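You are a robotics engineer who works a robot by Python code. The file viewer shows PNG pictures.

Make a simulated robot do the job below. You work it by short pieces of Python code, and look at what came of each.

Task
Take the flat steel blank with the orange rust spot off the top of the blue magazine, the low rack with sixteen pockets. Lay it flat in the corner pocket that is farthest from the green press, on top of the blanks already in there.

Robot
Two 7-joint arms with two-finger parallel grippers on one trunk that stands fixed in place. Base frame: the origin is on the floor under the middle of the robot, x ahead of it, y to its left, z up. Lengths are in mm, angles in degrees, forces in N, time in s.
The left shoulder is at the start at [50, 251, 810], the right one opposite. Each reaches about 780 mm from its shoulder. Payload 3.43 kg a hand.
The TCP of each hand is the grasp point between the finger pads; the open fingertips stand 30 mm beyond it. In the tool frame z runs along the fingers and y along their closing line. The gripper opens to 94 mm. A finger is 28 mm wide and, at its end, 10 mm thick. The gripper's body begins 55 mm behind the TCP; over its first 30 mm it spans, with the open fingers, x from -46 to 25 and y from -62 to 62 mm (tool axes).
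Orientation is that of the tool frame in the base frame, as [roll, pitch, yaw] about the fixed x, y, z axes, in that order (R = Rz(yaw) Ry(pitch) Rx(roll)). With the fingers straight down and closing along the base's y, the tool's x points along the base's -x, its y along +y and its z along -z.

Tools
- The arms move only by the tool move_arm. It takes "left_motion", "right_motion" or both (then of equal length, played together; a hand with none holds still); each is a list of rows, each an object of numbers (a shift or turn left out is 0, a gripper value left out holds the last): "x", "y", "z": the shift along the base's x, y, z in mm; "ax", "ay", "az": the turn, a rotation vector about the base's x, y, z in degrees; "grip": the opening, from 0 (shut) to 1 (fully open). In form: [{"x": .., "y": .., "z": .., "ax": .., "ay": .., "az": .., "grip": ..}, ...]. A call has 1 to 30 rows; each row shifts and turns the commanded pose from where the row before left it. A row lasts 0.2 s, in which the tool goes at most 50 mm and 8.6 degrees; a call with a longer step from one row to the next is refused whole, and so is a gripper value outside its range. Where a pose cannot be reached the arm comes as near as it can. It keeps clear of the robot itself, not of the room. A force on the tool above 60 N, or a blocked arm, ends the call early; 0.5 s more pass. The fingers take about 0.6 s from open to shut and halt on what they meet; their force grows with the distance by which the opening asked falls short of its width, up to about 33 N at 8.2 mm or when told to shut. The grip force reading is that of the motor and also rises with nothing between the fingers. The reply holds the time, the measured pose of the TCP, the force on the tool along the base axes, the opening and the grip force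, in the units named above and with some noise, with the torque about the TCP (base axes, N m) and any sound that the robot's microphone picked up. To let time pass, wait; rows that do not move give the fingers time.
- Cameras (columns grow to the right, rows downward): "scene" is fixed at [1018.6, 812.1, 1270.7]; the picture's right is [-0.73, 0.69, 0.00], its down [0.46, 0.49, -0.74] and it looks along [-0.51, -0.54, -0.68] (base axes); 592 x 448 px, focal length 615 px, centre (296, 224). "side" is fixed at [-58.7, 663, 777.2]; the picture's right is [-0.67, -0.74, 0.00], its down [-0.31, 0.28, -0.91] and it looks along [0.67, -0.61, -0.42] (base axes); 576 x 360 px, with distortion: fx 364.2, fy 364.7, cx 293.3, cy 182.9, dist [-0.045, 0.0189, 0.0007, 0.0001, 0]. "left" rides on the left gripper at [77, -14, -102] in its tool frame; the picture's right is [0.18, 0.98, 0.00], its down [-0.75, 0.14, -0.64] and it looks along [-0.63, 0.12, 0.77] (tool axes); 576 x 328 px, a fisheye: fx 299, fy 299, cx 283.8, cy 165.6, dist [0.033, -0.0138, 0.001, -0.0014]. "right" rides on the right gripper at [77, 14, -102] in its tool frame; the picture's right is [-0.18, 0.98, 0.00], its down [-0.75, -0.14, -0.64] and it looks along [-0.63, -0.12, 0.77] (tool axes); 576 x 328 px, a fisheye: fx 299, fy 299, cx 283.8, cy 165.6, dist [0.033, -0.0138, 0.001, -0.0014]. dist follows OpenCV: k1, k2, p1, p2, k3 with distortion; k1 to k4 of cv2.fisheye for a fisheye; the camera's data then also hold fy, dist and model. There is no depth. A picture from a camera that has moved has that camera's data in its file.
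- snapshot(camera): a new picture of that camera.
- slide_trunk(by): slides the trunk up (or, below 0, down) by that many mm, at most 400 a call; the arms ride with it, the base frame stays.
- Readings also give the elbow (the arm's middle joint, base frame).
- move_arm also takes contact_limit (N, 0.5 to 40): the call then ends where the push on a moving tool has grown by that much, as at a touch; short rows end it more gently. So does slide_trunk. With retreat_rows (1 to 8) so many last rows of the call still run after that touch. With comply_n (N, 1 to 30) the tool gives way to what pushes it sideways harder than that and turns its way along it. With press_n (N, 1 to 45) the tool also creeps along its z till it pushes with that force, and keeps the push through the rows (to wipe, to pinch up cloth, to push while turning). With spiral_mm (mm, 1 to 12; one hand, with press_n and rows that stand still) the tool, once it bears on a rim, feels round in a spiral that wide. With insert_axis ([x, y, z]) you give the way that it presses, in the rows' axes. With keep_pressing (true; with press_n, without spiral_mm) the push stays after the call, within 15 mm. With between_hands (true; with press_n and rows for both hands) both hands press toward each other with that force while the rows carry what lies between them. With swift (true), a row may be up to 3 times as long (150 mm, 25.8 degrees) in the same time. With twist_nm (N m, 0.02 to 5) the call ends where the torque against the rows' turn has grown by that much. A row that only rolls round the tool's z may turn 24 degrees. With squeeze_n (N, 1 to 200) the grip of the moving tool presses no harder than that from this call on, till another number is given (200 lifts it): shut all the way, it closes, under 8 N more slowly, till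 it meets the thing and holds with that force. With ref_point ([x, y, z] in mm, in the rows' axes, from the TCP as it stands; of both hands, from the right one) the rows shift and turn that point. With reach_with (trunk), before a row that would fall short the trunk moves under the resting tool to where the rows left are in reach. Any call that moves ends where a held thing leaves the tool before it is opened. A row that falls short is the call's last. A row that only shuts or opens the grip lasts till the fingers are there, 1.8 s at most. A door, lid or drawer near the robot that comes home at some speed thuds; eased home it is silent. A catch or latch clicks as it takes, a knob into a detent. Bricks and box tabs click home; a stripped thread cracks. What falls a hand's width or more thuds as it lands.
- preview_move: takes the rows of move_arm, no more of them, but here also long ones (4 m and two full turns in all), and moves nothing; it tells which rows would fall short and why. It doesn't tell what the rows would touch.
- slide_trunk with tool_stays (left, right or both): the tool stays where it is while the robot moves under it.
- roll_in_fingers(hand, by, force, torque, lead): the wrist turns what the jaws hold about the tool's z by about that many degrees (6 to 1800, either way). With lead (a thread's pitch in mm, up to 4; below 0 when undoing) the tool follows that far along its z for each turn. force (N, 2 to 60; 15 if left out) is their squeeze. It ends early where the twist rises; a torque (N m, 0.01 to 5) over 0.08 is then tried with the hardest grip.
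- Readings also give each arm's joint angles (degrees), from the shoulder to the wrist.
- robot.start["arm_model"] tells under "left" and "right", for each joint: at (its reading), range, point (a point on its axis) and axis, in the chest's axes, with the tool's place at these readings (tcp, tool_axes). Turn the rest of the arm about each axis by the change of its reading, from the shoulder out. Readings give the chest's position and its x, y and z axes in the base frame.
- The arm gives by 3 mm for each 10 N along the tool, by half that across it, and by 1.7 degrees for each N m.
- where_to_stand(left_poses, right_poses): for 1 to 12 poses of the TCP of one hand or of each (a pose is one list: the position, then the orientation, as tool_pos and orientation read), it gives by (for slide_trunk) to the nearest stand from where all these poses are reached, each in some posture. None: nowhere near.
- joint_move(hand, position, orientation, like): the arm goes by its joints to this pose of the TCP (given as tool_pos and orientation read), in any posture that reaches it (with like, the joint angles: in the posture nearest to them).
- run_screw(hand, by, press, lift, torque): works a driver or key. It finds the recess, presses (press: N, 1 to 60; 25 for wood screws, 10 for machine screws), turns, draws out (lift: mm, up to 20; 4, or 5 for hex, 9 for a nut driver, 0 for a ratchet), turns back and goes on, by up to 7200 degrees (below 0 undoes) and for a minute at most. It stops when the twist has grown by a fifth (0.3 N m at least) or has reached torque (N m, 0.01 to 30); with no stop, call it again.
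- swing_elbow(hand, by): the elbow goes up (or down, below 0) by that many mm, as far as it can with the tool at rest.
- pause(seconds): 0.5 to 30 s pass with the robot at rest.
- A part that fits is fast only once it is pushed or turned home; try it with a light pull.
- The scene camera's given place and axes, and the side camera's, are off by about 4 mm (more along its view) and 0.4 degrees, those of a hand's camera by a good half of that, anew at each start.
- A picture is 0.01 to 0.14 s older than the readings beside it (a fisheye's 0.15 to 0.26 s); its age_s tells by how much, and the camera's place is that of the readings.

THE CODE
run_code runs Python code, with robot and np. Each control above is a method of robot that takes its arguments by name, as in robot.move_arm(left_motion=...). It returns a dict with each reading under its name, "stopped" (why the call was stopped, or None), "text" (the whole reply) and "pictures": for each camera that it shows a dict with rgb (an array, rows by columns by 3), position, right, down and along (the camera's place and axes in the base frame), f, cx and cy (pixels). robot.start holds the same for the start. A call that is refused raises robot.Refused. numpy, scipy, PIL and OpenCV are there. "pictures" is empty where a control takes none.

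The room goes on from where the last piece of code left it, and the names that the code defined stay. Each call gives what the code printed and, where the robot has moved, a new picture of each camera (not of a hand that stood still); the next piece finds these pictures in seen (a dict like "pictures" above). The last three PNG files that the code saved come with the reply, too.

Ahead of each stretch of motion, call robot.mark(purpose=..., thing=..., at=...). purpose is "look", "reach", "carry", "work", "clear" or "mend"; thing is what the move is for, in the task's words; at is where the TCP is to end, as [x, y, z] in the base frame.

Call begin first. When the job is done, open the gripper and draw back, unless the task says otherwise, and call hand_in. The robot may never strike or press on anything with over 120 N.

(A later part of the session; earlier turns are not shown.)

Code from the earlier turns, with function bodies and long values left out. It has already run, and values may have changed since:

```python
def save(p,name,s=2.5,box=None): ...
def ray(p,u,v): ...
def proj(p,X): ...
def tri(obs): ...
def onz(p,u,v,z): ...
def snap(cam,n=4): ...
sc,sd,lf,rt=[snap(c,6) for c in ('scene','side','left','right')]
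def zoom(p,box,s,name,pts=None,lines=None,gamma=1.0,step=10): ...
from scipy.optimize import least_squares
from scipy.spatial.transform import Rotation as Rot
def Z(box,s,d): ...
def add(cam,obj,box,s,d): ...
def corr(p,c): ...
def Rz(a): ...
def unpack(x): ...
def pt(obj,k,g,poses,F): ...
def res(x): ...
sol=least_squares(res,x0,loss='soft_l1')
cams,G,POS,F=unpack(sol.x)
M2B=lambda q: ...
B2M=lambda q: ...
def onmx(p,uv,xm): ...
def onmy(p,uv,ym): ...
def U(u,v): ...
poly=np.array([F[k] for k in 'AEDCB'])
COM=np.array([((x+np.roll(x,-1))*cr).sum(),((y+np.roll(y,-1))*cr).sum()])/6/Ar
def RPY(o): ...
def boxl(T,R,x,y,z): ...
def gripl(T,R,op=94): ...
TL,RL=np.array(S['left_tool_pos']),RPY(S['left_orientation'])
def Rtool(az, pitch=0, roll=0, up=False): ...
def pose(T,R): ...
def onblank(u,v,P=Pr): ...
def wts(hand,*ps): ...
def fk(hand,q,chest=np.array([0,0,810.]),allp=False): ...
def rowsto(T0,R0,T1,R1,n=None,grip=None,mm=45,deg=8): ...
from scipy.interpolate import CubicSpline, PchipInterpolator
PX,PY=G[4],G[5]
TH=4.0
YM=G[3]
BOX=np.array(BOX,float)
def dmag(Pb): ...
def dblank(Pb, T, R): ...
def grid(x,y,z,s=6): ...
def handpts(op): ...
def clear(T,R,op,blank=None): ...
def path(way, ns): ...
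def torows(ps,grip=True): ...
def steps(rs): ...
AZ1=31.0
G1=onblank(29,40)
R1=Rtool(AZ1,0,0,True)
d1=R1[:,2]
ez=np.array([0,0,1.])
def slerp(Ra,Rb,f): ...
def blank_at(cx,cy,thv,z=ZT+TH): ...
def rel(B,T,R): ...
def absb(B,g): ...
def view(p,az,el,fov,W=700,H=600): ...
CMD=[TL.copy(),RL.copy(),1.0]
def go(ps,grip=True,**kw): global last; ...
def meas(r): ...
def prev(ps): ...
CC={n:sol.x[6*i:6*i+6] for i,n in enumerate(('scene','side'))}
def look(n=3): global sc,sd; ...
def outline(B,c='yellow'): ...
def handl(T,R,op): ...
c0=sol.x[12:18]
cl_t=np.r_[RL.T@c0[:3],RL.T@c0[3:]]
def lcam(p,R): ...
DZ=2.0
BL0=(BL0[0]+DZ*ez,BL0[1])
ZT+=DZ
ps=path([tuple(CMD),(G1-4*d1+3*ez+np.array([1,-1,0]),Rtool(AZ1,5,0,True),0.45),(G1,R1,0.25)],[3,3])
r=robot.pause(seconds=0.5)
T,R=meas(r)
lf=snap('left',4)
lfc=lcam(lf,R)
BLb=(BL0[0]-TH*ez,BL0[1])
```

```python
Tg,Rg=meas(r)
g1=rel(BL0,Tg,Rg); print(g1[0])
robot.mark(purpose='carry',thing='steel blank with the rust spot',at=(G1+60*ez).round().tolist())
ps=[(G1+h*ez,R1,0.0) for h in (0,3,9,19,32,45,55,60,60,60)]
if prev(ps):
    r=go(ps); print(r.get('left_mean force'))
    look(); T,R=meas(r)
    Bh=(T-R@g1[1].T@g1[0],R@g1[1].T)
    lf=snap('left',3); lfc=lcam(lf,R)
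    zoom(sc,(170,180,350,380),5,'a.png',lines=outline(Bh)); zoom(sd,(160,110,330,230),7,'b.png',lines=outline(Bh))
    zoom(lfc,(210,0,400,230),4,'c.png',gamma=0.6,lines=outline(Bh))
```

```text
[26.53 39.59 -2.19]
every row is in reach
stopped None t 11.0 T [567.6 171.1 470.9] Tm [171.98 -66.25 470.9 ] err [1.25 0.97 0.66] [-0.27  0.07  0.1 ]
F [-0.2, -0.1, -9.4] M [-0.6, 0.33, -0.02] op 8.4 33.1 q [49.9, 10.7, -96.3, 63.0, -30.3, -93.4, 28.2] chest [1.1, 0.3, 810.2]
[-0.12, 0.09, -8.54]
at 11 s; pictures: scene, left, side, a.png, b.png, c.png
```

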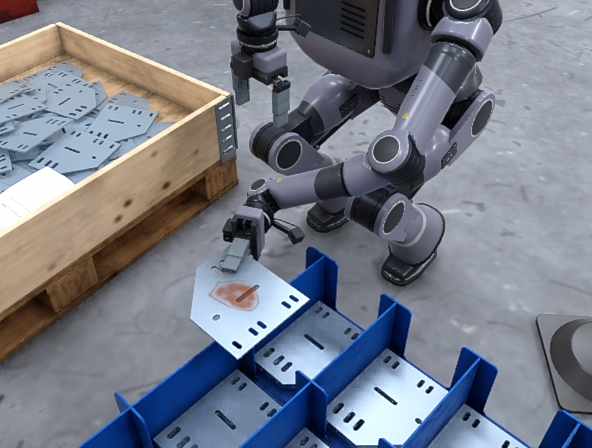

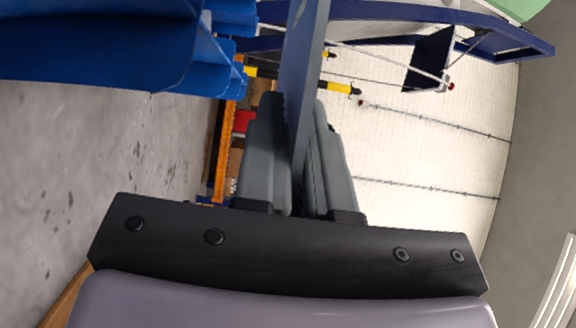

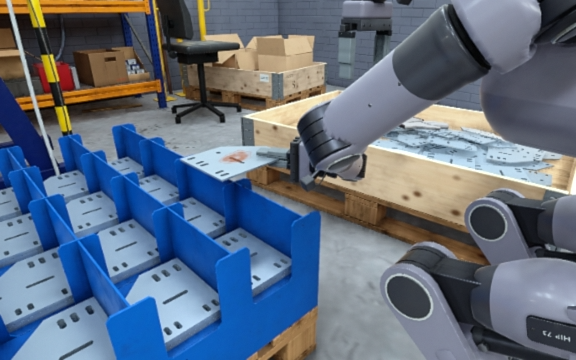

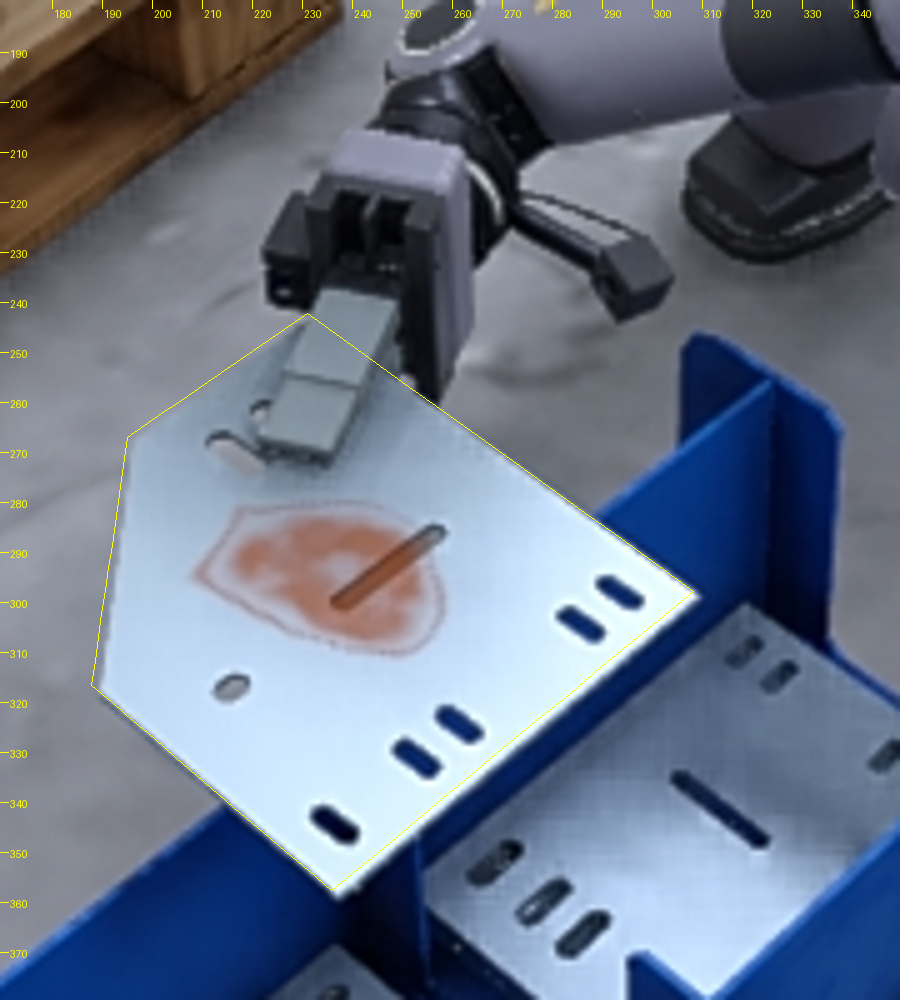

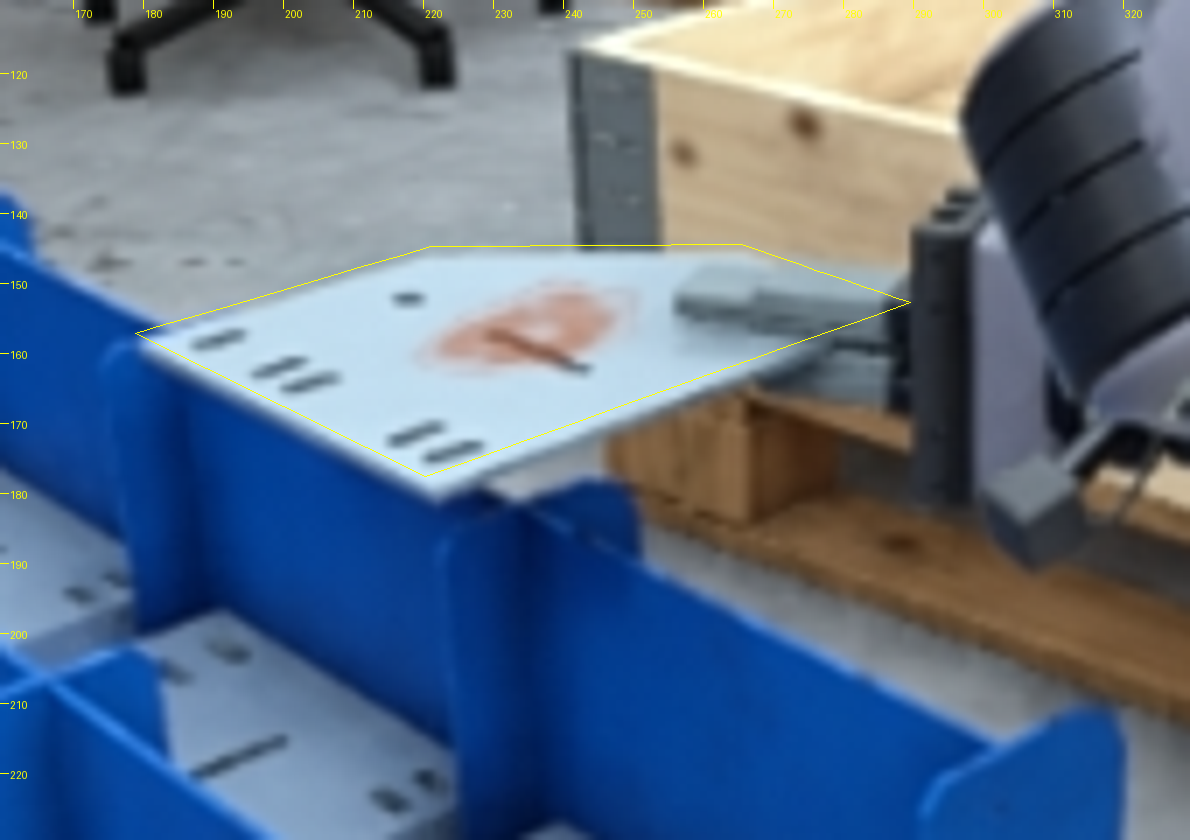

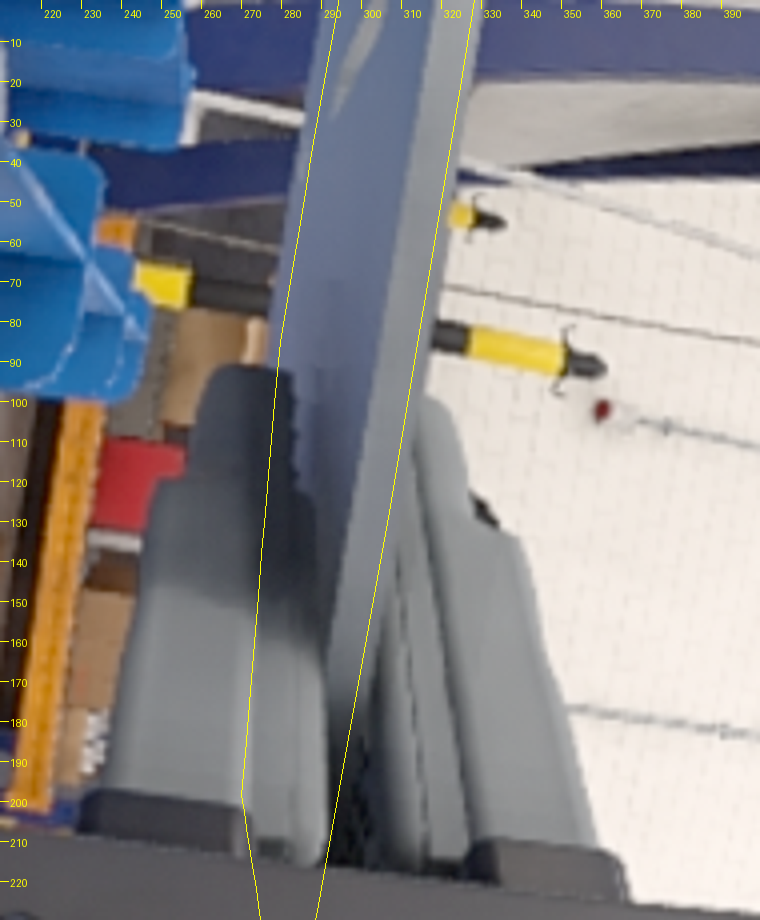

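```python
for c in CC: CC[c]=CC[c]+np.r_[0,0,DZ,0,0,0]
BS=blank_at(23,PY,11,ZT+TH); s1=absb(BS,g1)
s1=(s1[0],Rtool(np.degrees(np.arctan2(s1[1][1,2],s1[1][0,2])),0,0,True)); s1[0][2]=410.6
g2=(np.array([76,37,-2.]),Rtool(90,0,0,True)); s2=absb(BS,g2)
print(B2M(s1[0]),clear(*s1,30,BS),B2M(s2[0]),clear(*s2,30,BS))
def ease(n): t=np.linspace(0,1,n+1); return t*t*(3-2*t)
N=22; T0,R0=CMD[0],CMD[1]
tt=np.linspace(0,1,N+1); f=np.clip(tt/0.8,0,1); f=f*f*(3-2*f)
zz=PchipInterpolator([0,.25,.55,.8,.93,1],[T0[2],490,486,444,421,s1[0][2]+7])(tt)
ps=[(np.r_[(T0+(s1[0]-T0)*a)[:2],z],slerp(R0,s1[1],a),0.0) for a,z in zip(f,zz)]
def blankpts():
    Q=np.vstack([np.linspace(poly[i],poly[(i+1)%5],50) for i in range(5)])
    return np.vstack([np.c_[Q,np.full(len(Q),z)] for z in (0,-TH)])
BP=blankpts()
def held(T,R,g): return (T-R@g[1].T@g[0],R@g[1].T)
def bclear(T,R,g): B=held(T,R,g); return round(float(dmag(BP@B[1].T+B[0]).min()),1)
print(steps(torows(ps)),[(min(clear(p[0],p[1],8).values()),bclear(p[0],p[1],g1)) for p in ps])
ok=prev(ps)
if ok and min(min(clear(p[0],p[1],8).values()) for p in ps)>=12:
    robot.mark(purpose='carry',thing='steel blank with the rust spot',at=s1[0].round().tolist())
    r=go(ps); look(); T,R=meas(r); Bh=held(T,R,g1)
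    Tl=[([M2B([0,PY-25,ZT]),M2B([0,PY+25,ZT])],'red'),([M2B([0,PY,ZT]),M2B([PX,PY,ZT])],'red')]
    cm=[Bh[0]+Bh[1]@np.r_[COM,0]]
    zoom(sc,(310,220,510,400),5,'a.png',lines=outline(Bh)+Tl,pts=cm); zoom(sd,(130,180,330,330),6,'b.png',lines=outline(Bh)+Tl,pts=cm)
```

```text
[-51.21 211.86 410.6 ] {'fing': 19, 'fing_b': 13, 'body': 78, 'body_b': 13, 'cam': 39, 'wrist': 90} [-44.32 162.8  410.24] {'fing': 10, 'fing_b': 13, 'body': 92, 'body_b': 18, 'cam': 151, 'wrist': 142}
(np.float64(30.319477262167027), np.float64(6.720800293361745)) [(37, 58.8), (41, 64.2), (43, 69.2), (45, 73.5), (38, 76.6), (34, 78.4), (34, 78.6), (34, 78.4), (33, 78.0), (40, 77.7), (32, 77.2), (36, 76.3), (42, 75.2), (49, 72.3), (51, 65.8), (46, 57.2), (39, 47.5), (33, 38.0), (27, 29.6), (21, 20.1), (19, 12.1), (19, 8.3), (19, 6.6)]
every row is in reach
stopped None t 16.1 T [330.8 437.5 416.6] Tm [-51.41 211.49 416.6 ] err [-0.18 -0.37 -1.  ] [0.22 0.06 0.03]
F [-0.8, 0.1, -7.9] M [0.26, 0.65, -0.01] op 8.4 33.1 q [39.1, 63.6, -121.0, 56.5, -125.9, -88.7, 106.4] chest [0.2, 0.1, 810.9]
at 16 s; pictures: scene, left, side, a.png, b.png
```

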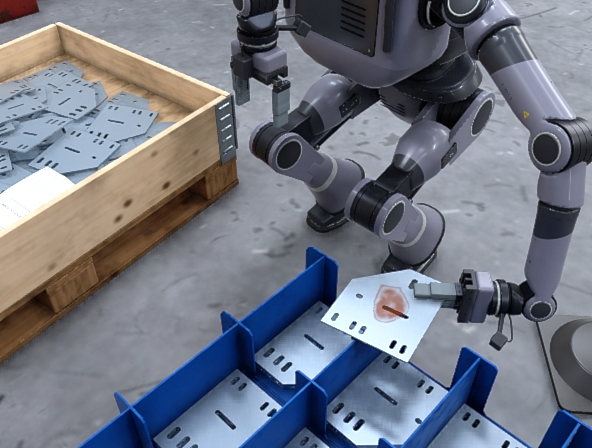

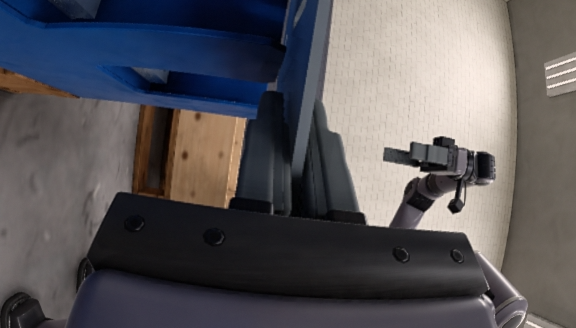

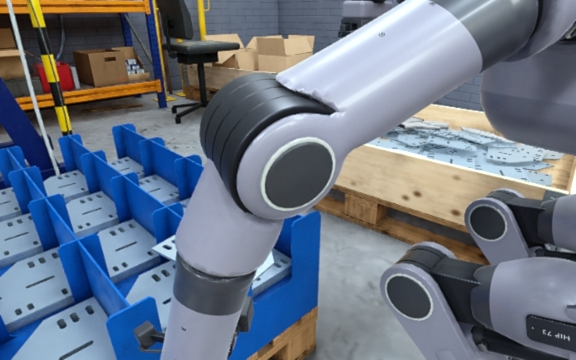

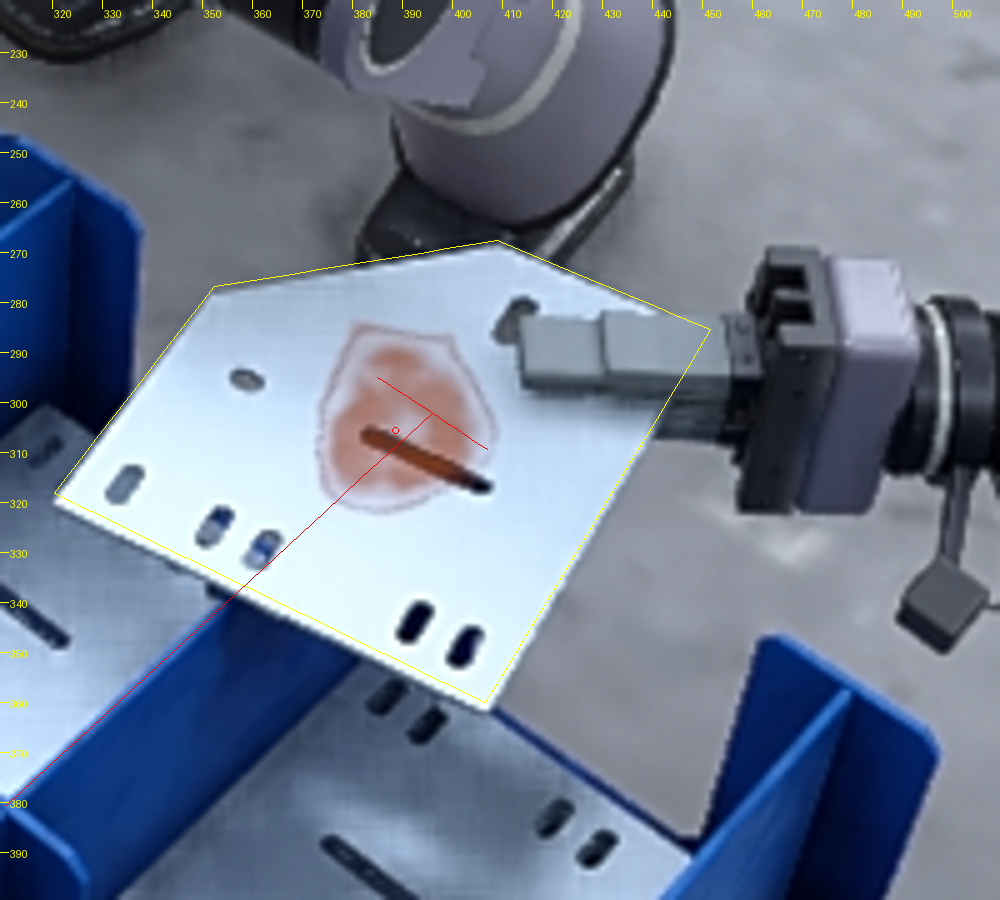

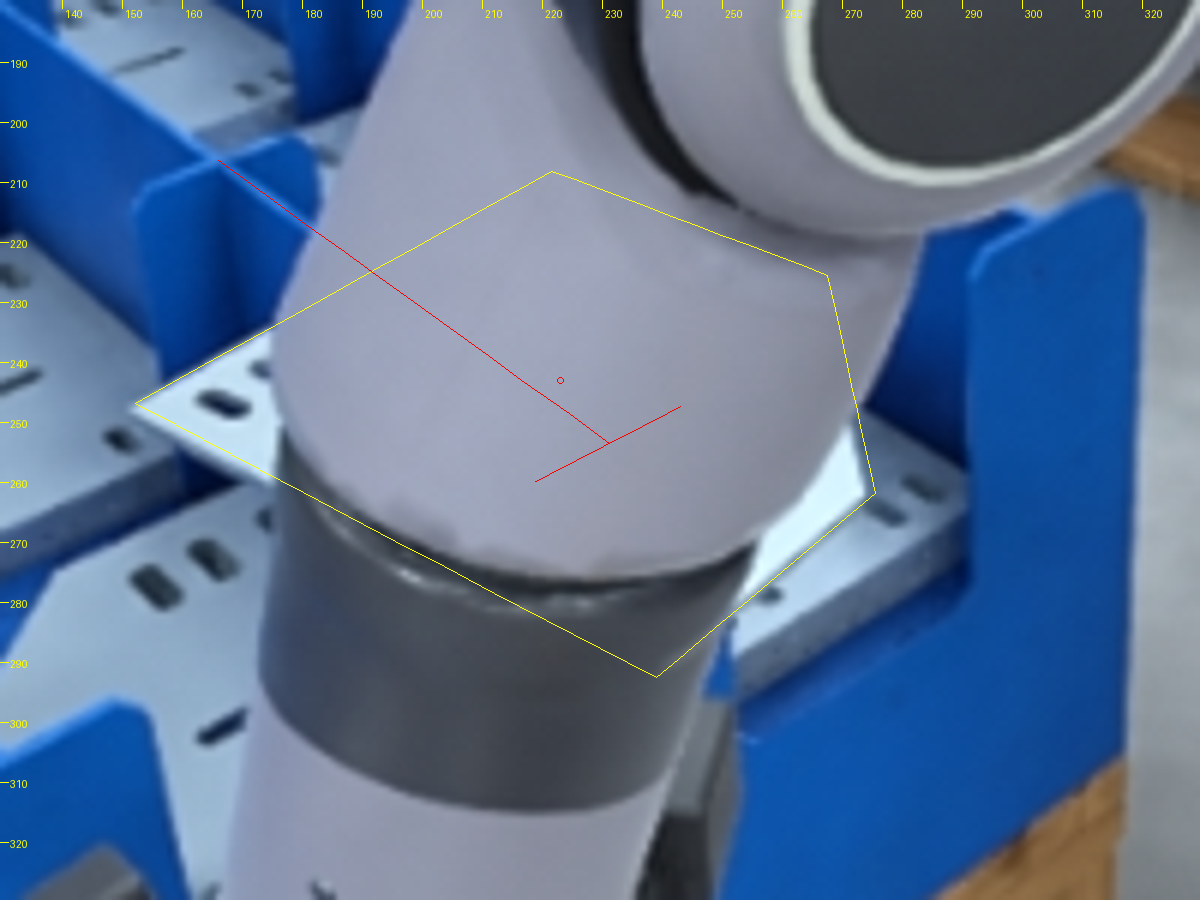

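```python
T0=CMD[0].copy()
ps=[(T0-h*ez,CMD[1],0.0) for h in (0,2,4,5.5,6.5,6.5,6.5)]
r=go(ps,contact_limit=11); print(r.get('left_mean force'), r['left_elbow'])
print(onz(sc,575,365,20))
```

```text
stopped None t 17.5 T [331.5 438.7 412.2] Tm [-50.65 212.66 412.2 ] err [0.52 0.83 1.1 ] [-0.09 -0.35  0.03]
F [-0.2, -0.2, -4.2] M [0.21, 0.47, -0.01] op 8.4 33.2 q [37.7, 61.9, -120.6, 53.9, -125.1, -90.0, 106.5] chest [0.1, -0.1, 811.0]
[-0.23, -1.06, -4.54] [134.8, 506.9, 681.2]
[-62.07 644.    20.  ]
at 18 s; pictures: scene, left, side
```

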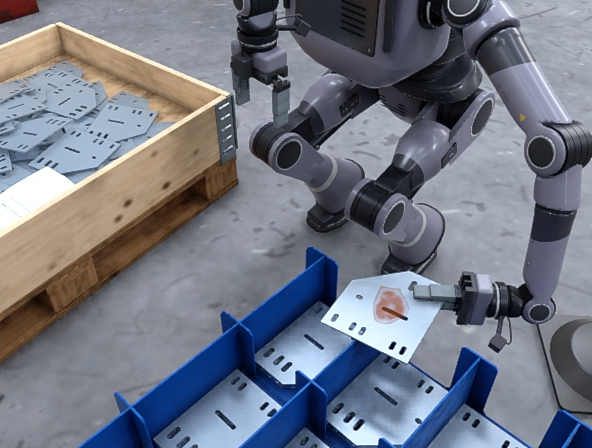

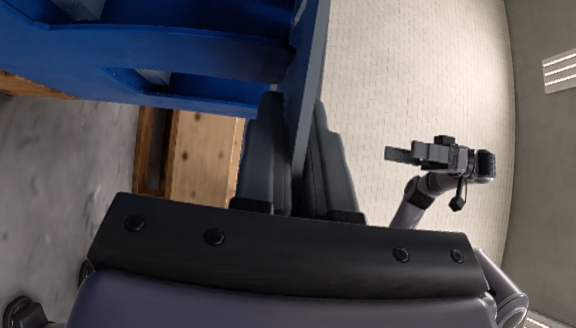

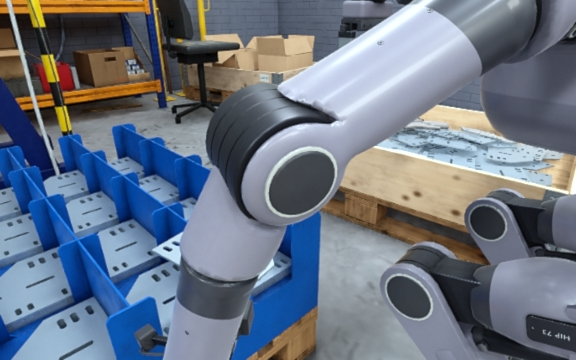

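```python
T,R=meas(last); Bh=held(T,R,g1)
yaw=np.degrees(np.arctan2(Bh[1][1,0],Bh[1][0,0])); BS=(np.r_[Bh[0][:2],ZT+TH+0.4],Rz(yaw)); print(yaw+90-YM,B2M(BS[0]+BS[1]@np.r_[COM,0]))
zc=410.3
def ob(u,v,a): 
    T,R=absb(BS,(np.array([u,v,-2.]),Rtool(a,0,0,True))); T[2]=zc; return T,R
Ta=CMD[0].copy(); Ta[2]=410.0
g=0.33
pre=[tuple(CMD),(Ta,CMD[1],0.0),(Ta,CMD[1],g)]
sw=path([(Ta,CMD[1],g),(*ob(44,22,57),g),(*ob(69,28,83),g),(*ob(76,37,90),g)],[5,4,3])
ps=pre+sw[1:]
print(steps(torows(ps))); 
for p in sw: print(clear(p[0],p[1],31,BS))
if prev(ps) and min(min(clear(p[0],p[1],31,BS).values()) for p in sw)>=8:
    robot.mark(purpose='reach',thing='short edge of the steel blank',at=ps[-1][0].round().tolist())
    r=go(ps); look(); T,R=meas(r)
    zoom(sc,(310,190,510,380),5,'a.png',lines=outline(BS)+gripl(T,R,r['left_opening'])[:12]); zoom(sd,(130,180,360,350),6,'b.png',lines=outline(BS))
    lf=snap('left',3); lfc=lcam(lf,R)
    zoom(lfc,(200,0,400,230),4,'c.png',gamma=0.6,lines=outline(BS))
```

```text
11.03581127233141 [ 23.58 175.52 412.64]
(np.float64(7.465913035799246), np.float64(7.504742611827718))
{'fing': 19, 'fing_b': 13, 'body': 78, 'body_b': 13, 'cam': 39, 'wrist': 90}
{'fing': 23, 'fing_b': 13, 'body': 89, 'body_b': 12, 'cam': 57, 'wrist': 105}
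{'fing': 26, 'fing_b': 13, 'body': 98, 'body_b': 12, 'cam': 73, 'wrist': 119}
{'fing': 28, 'fing_b': 13, 'body': 101, 'body_b': 12, 'cam': 88, 'wrist': 132}
{'fing': 29, 'fing_b': 13, 'body': 105, 'body_b': 12, 'cam': 103, 'wrist': 144}
{'fing': 30, 'fing_b': 13, 'body': 107, 'body_b': 13, 'cam': 116, 'wrist': 156}
{'fing': 29, 'fing_b': 13, 'body': 109, 'body_b': 17, 'cam': 130, 'wrist': 158}
{'fing': 27, 'fing_b': 13, 'body': 110, 'body_b': 21, 'cam': 144, 'wrist': 159}
{'fing': 25, 'fing_b': 13, 'body': 110, 'body_b': 23, 'cam': 156, 'wrist': 160}
{'fing': 21, 'fing_b': 13, 'body': 105, 'body_b': 24, 'cam': 156, 'wrist': 155}
{'fing': 17, 'fing_b': 13, 'body': 100, 'body_b': 23, 'cam': 155, 'wrist': 150}
{'fing': 13, 'fing_b': 13, 'body': 95, 'body_b': 21, 'cam': 153, 'wrist': 145}
{'fing': 10, 'fing_b': 13, 'body': 91, 'body_b': 18, 'cam': 151, 'wrist': 141}
every row is in reach
stopped None t 21.7 T [339.5 389.4 411.6] Tm [-45.09 163.02 411.6 ] err [-1.33 -0.64  1.3 ] [0.17 0.15 0.04]
F [0.3, 0.5, 0.0] M [0.0, 0.01, 0.01] op 31.2 0.1 q [25.3, 59.0, -104.0, 95.8, -65.1, -91.6, 53.4] chest [-0.2, 0.1, 810.6]
at 22 s; pictures: scene, left, side, a.png, b.png, c.png
```

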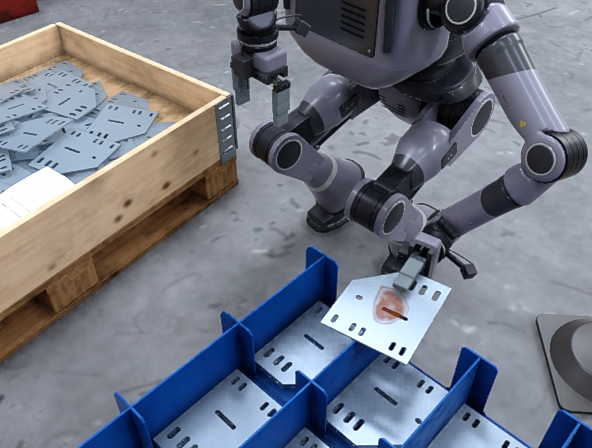

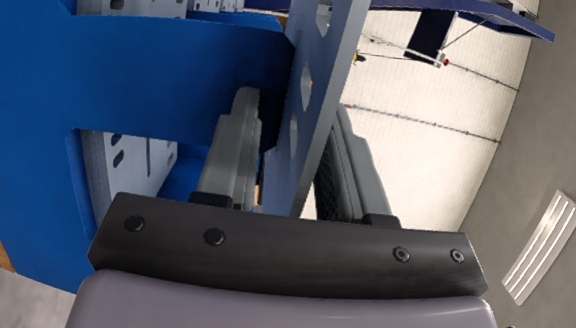

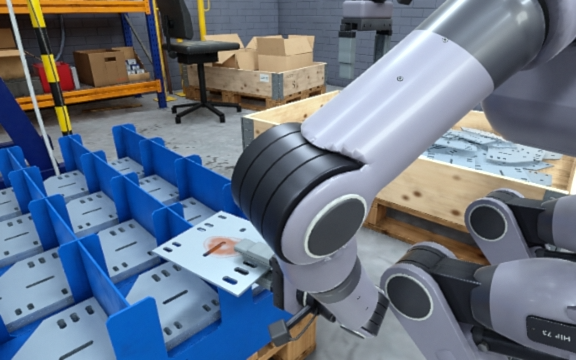

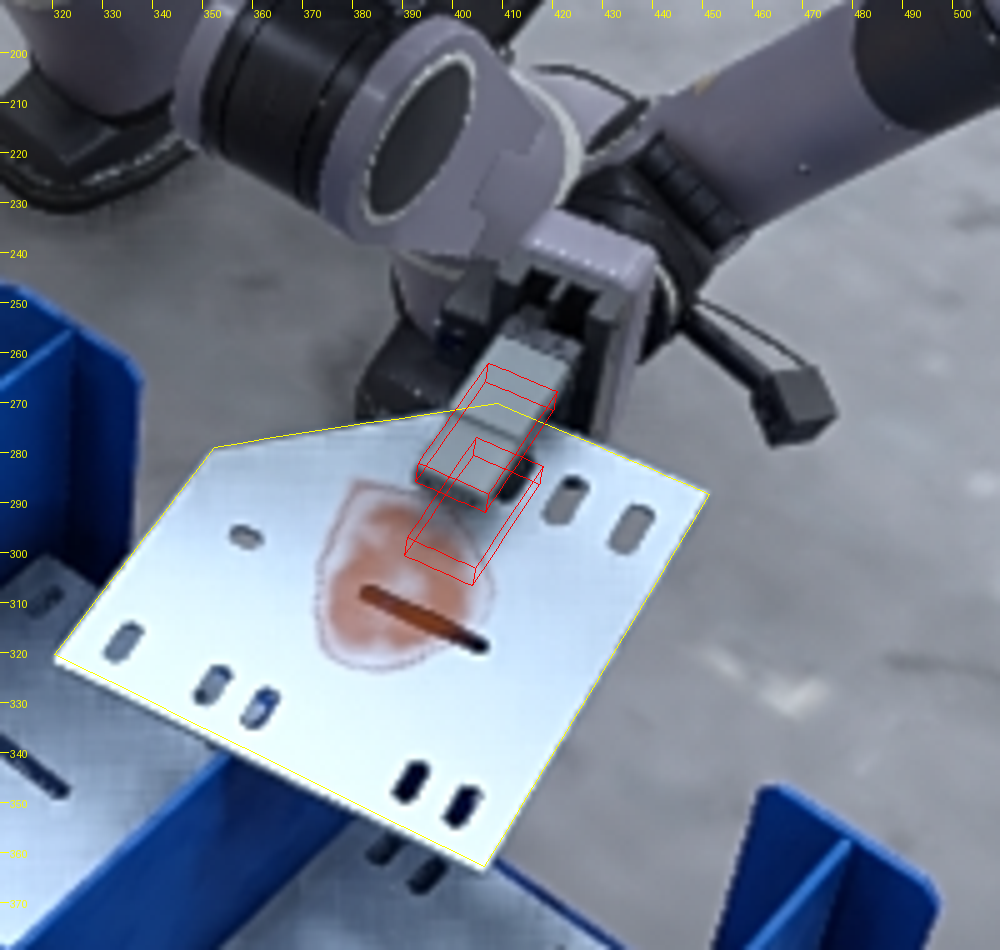

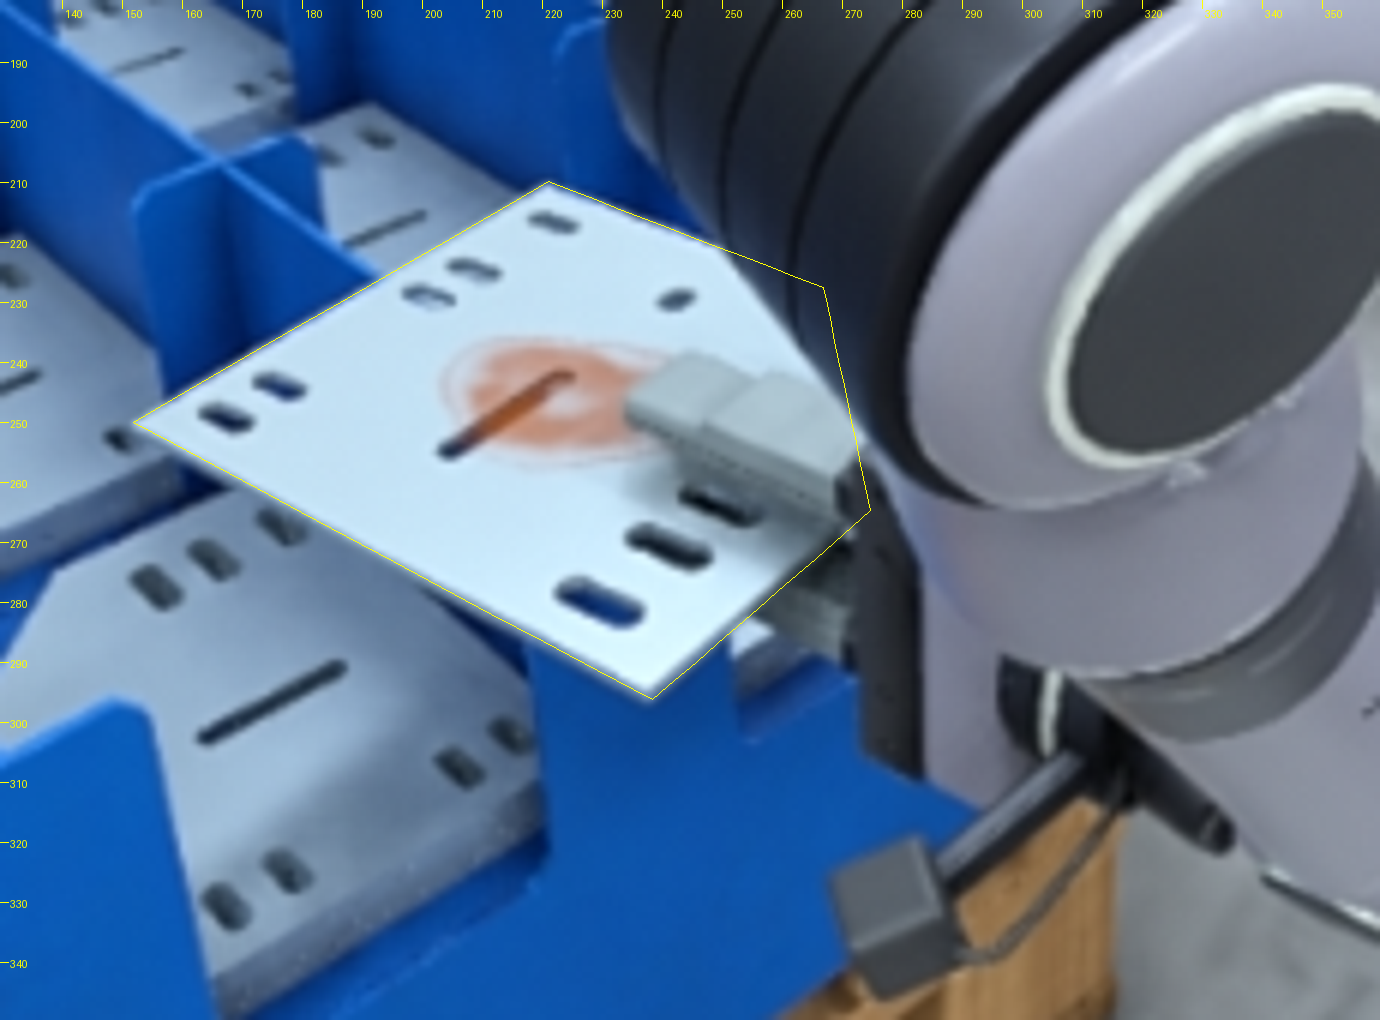

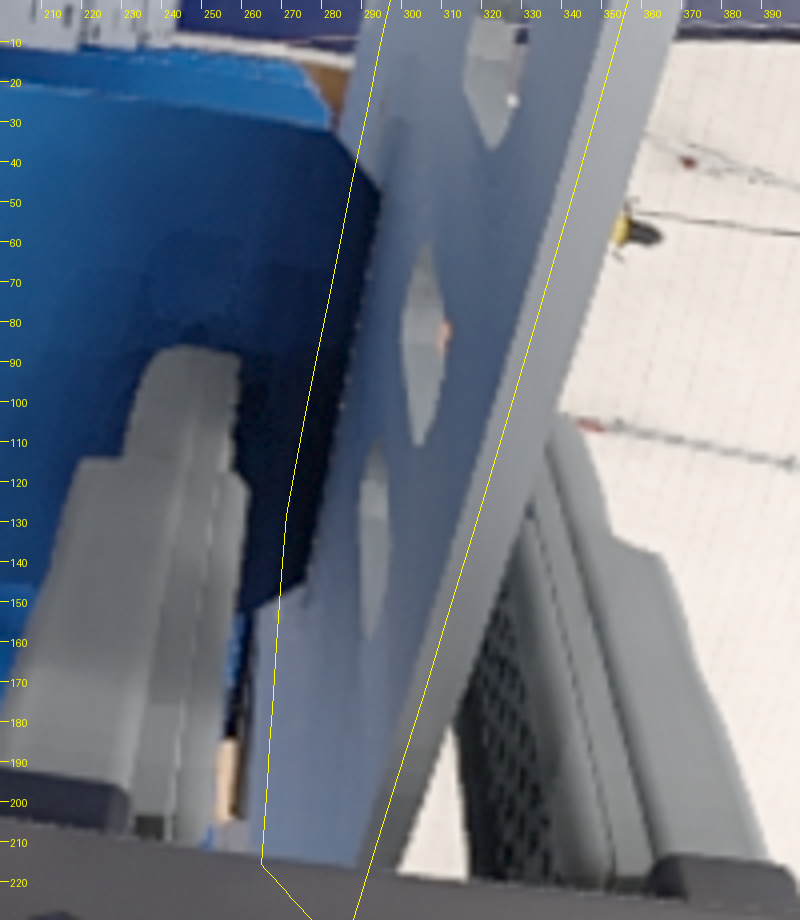

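```python
Tc=CMD[0]+0.8*ez
r=go([tuple(CMD),(Tc,CMD[1],CMD[2]),(Tc,CMD[1],0.0)])
look(6); Tg2,Rg2=meas(r)
def feats(B): return np.array([B[0]+B[1]@np.r_[F[k],0] for k in F])
zoom(sc,(310,255,460,375),9,'a.png',pts=feats(BS)); zoom(sd,(140,200,290,305),9,'b.png',pts=feats(BS))
```

```text
stopped None t 22.6 T [339.4 390.9 411.5] Tm [-45.12 164.53 411.5 ] err [-1.43  0.86  0.4 ] [-0.07  0.29  0.04]
F [-0.4, 1.1, 1.4] M [-0.07, 0.1, 0.0] op 8.3 33.2 q [25.4, 59.3, -104.0, 96.3, -65.1, -91.4, 53.3] chest [-0.3, 0.0, 810.7]
at 23 s; pictures: scene, left, side, a.png, b.png
```

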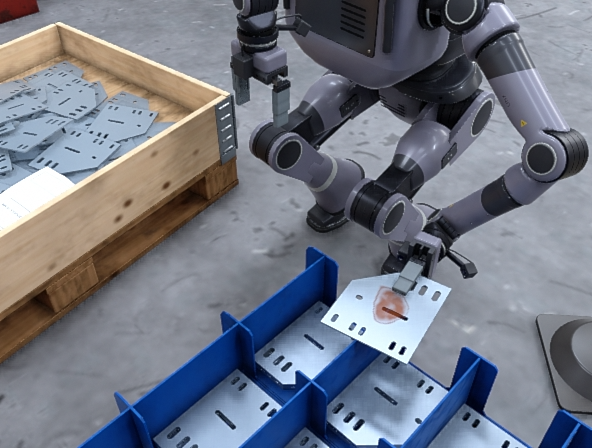

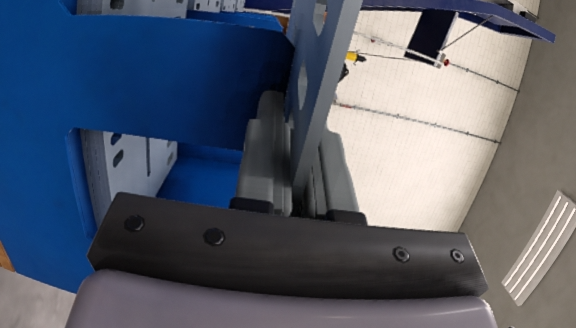

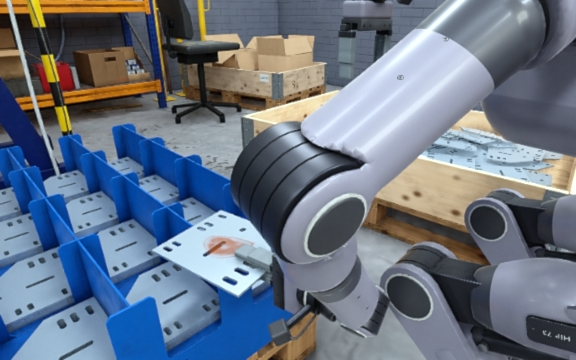

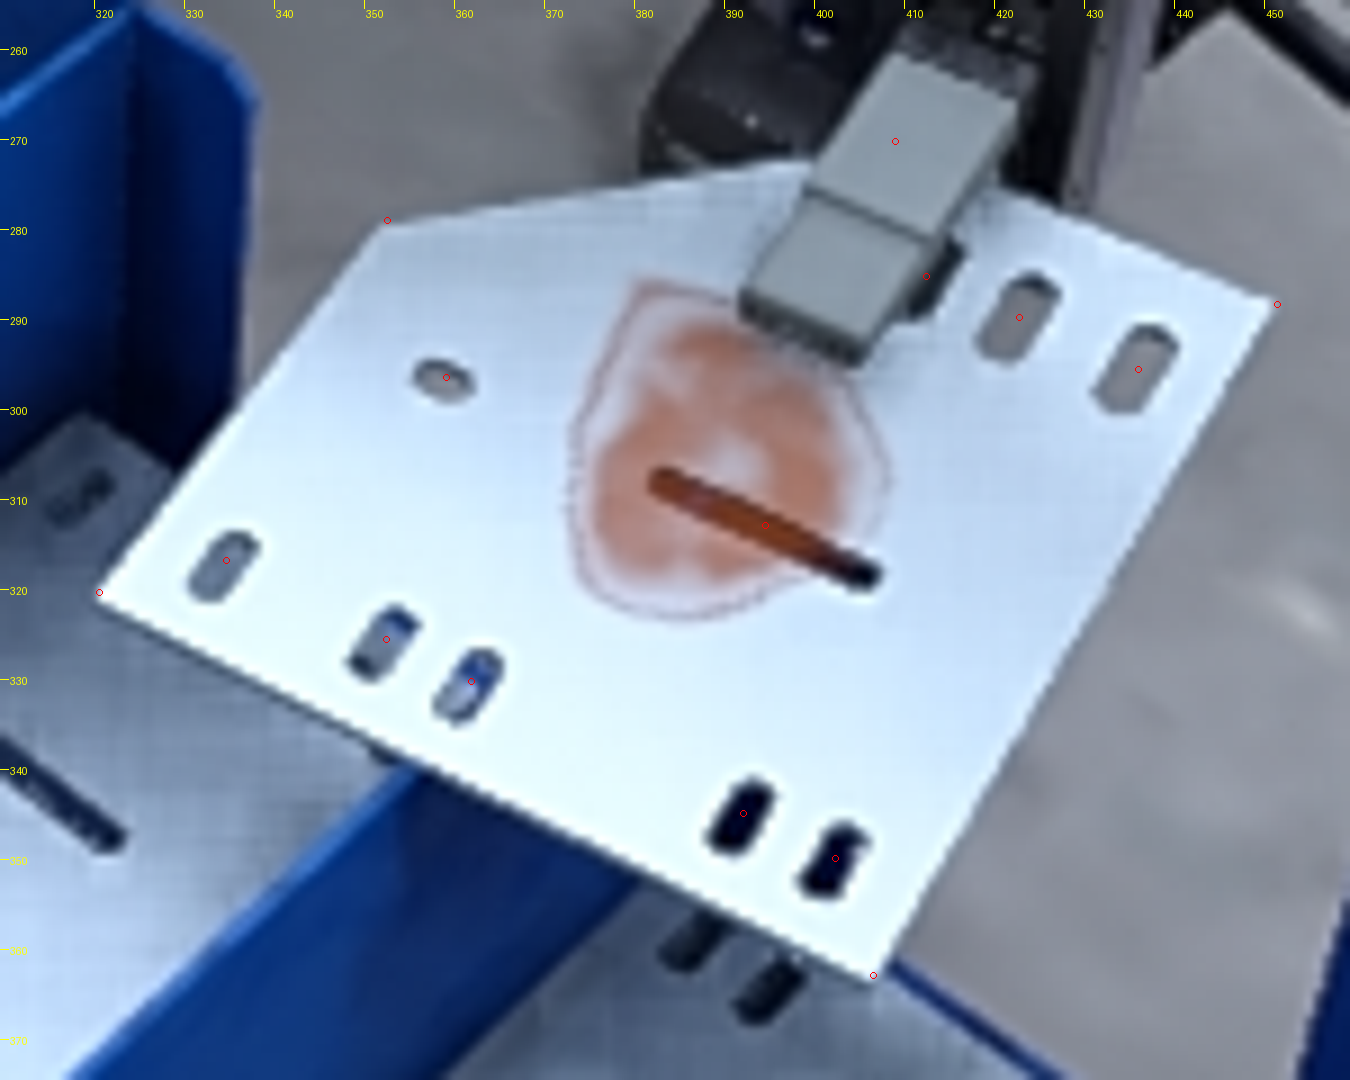

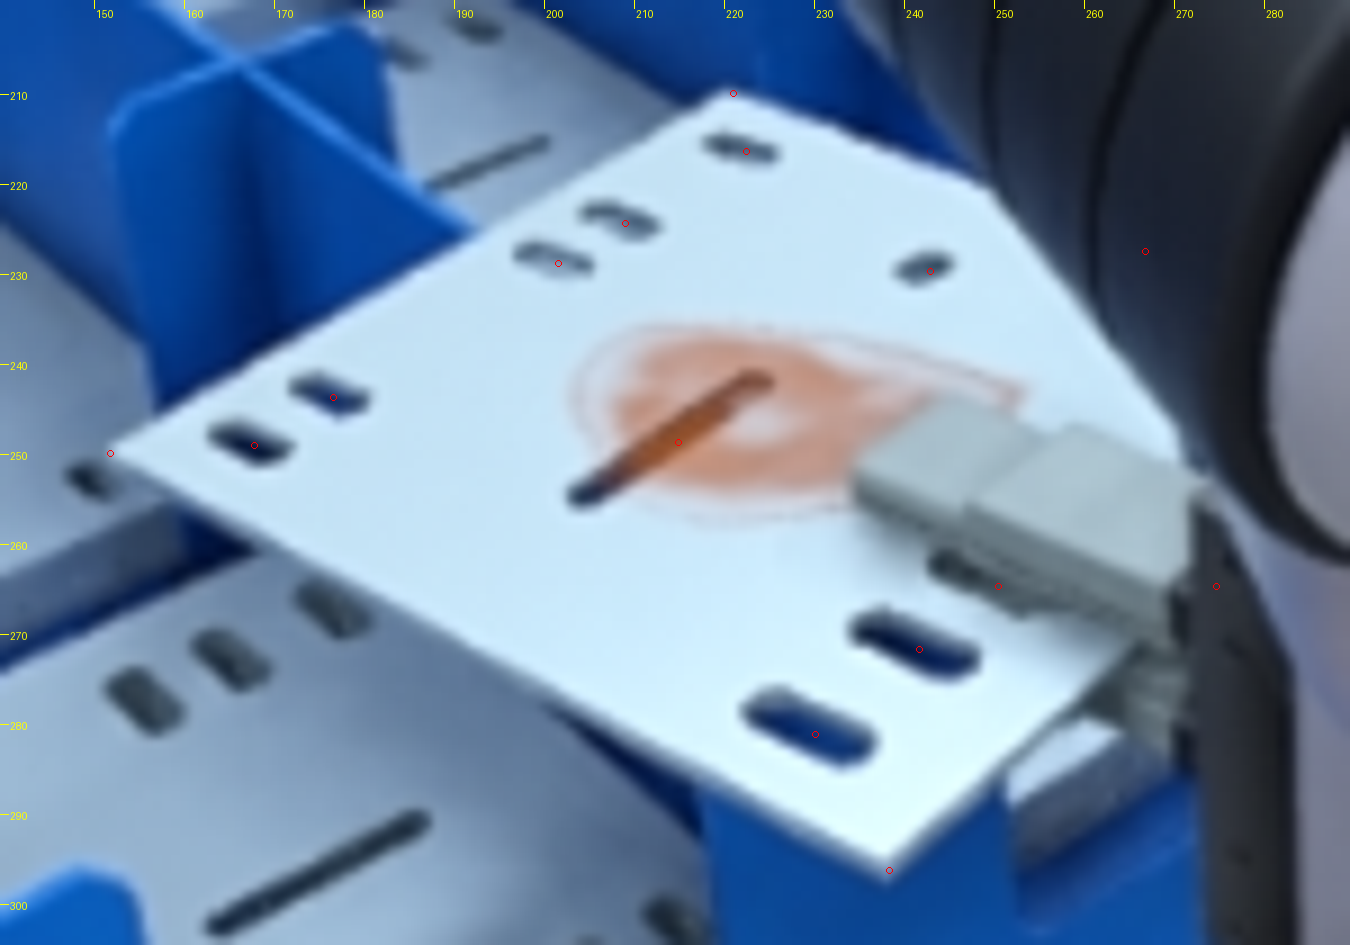

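```python
def fitblank(obs,B0,wrot=0.5,wz=2.0):
    def mk(x): 
        Rr=Rot.from_rotvec(np.radians(x[3:])).as_matrix(); c=B0[0]+B0[1]@np.r_[COM,0]
        return (c+x[:3]+Rr@(B0[0]-c),Rr@B0[1])
    def rr(x):
        B=mk(x); r=[]
        for p,d in obs:
            for k,uv in d.items(): r+=list((proj(p,B[0]+B[1]@np.r_[F[k],0])[0]-uv)/0.3)
        return np.r_[r,x[3]/wrot,x[4]/wrot,x[2]/wz]
    s=least_squares(rr,np.zeros(6),loss='soft_l1'); print('fit',s.x,'rms',np.sqrt(np.mean(s.fun**2))*.3); return mk(s.x)
o1=Z((310,255),9,dict(s1=(1135,370),s2=(1018,319),t1=(832,861),t2=(740,817),t3=(468,687),t4=(383,644),t5=(223,567),h=(443,381),m=(765,529)))
o2=Z((140,200),9,dict(s1=(809,727),s2=(914,645),t1=(250,443),t2=(329,394),t3=(553,260),t4=(620,220),t5=(741,149),h=(924,268),m=(670,439)))
B2=fitblank([(sc,o1),(sd,o2)],BS)
for k,uv in Z((310,255),9,dict(A=(1276,302),D=(380,225),C=(95,597),B=(872,983))).items(): print(k,(onz(sc,*uv,B2[0][2])-B2[0])@B2[1])
g2=rel(B2,Tg2,Rg2); print(g2[0],Rot.from_matrix(g2[1]@Rtool(90,0,0,True).T).as_rotvec(degrees=True))
skew=Rot.from_matrix(g2[1]@Rtool(90,0,0,True).T).as_rotvec(degrees=True)[2]
g2=(np.r_[g2[0][:2],-2.],Rtool(90+skew,0,0,True))
W,Lb=F['C']
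def inpocket(xe,yc,zfar,pitch,roll=0,yaw=0):
    # xe: x of near edge, yc: y of centre line, zfar: height of the underside at the middle of the far edge (magazine frame)
    R=Rot.from_euler('ZYX',[YM+yaw,pitch,roll],degrees=True).as_matrix()@Rz(-90)
    far=M2B([xe+Lb*np.cos(np.radians(pitch)),yc,zfar])
    B=(far-R@np.array([W/2,Lb,-TH]),R); return absb(B,g2)
YC=PY/2
ZS=290.0
hov=inpocket(16,YC,ZT+30,6,-14)
print(B2M(hov[0]))
T0,R0=CMD[0],CMD[1]
N=14; tt=np.linspace(0,1,N+1); f=np.clip((tt-0.15)/0.85,0,1); f=f*f*(3-2*f); fr=np.clip((tt-0.3)/0.7,0,1); fr=fr*fr*(3-2*fr)
zz=PchipInterpolator([0,.07,.2,.42,.7,1],[T0[2],T0[2]+3,T0[2]+22,hov[0][2]+6,hov[0][2]+10,hov[0][2]])(tt)
ps=[(np.r_[(T0+(hov[0]-T0)*a)[:2],z],slerp(R0,hov[1],b),0.0) for a,b,z in zip(f,fr,zz)]
print(steps(torows(ps)))
for p in ps: print(B2M(p[0]).round(),clear(p[0],p[1],8.4),bclear(p[0],p[1],g2))
prev(ps)
for rl in (-14,14):
    print(rl,[(z,bclear(*inpocket(16,YC,z,6,rl),g2),min(clear(*inpocket(16,YC,z,6,rl),8.4).values())) for z in (430,410,390,370,350,330,315)])
print([(z,clear(*inpocket(xe,YC,z,8,0),8.4)) for xe in (10,16) for z in (ZS,)])
```

```text
fit [1.36 0.35 0.38 0.06 0.17 0.08] rms 0.10956512874641434
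A [ 0.24 -1.16 -0.  ]
D [166.57  79.15   0.5 ]
C [166.3  195.79   0.82]
B [ -0.59 196.26   0.53]
[74.73 34.43 -1.72] [-0.15 -0.1  -0.04]
[ 50.23  96.03 454.97]
(np.float64(14.488184841399317), np.float64(2.7835272569555327))
[-44. 164. 411.] {'fing': 10, 'body': 91, 'cam': 151, 'wrist': 141} 0.9
[-44. 164. 414.] {'fing': 10, 'body': 91, 'cam': 151, 'wrist': 141} 3.9
[-44. 164. 424.] {'fing': 10, 'body': 91, 'cam': 151, 'wrist': 141} 13.5
[-42. 162. 435.] {'fing': 15, 'body': 90, 'cam': 149, 'wrist': 140} 24.9
[-37. 159. 446.] {'fing': 24, 'body': 86, 'cam': 144, 'wrist': 136} 36.1
[-30. 154. 456.] {'fing': 34, 'body': 80, 'cam': 137, 'wrist': 131} 45.7
[-20. 147. 461.] {'fing': 37, 'body': 72, 'cam': 128, 'wrist': 124} 49.1
[ -9. 139. 463.] {'fing': 36, 'body': 64, 'cam': 116, 'wrist': 115} 48.0
[  3. 130. 464.] {'fing': 35, 'body': 54, 'cam': 103, 'wrist': 106} 45.2
[ 14. 122. 465.] {'fing': 37, 'body': 44, 'cam': 90, 'wrist': 98} 40.7
[ 26. 114. 465.] {'fing': 40, 'body': 36, 'cam': 78, 'wrist': 89} 34.8
[ 35. 107. 464.] {'fing': 43, 'body': 31, 'cam': 66, 'wrist': 82} 27.7
[ 43. 101. 462.] {'fing': 45, 'body': 30, 'cam': 57, 'wrist': 75} 20.3
[ 48.  97. 459.] {'fing': 46, 'body': 30, 'cam': 50, 'wrist': 70} 14.9
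[ 50.  96. 455.] {'fing': 44, 'body': 28, 'cam': 47, 'wrist': 67} 11.0
every row is in reach
-14 [(430, 4.9, 26), (410, 3.7, 20), (390, 3.7, 12), (370, 3.7, 12), (350, 3.7, 8), (330, 3.7, 7), (315, 3.7, 7)]
14 [(430, 4.9, 13), (410, 3.7, 10), (390, 3.7, 10), (370, 3.7, 10), (350, 3.7, 10), (330, 3.7, 10), (315, 3.7, 10)]
[(290.0, {'fing': 5, 'body': 15, 'cam': 47, 'wrist': 57}), (290.0, {'fing': 5, 'body': 10, 'cam': 41, 'wrist': 51})]
at 23 s; pictures: scene, side
```

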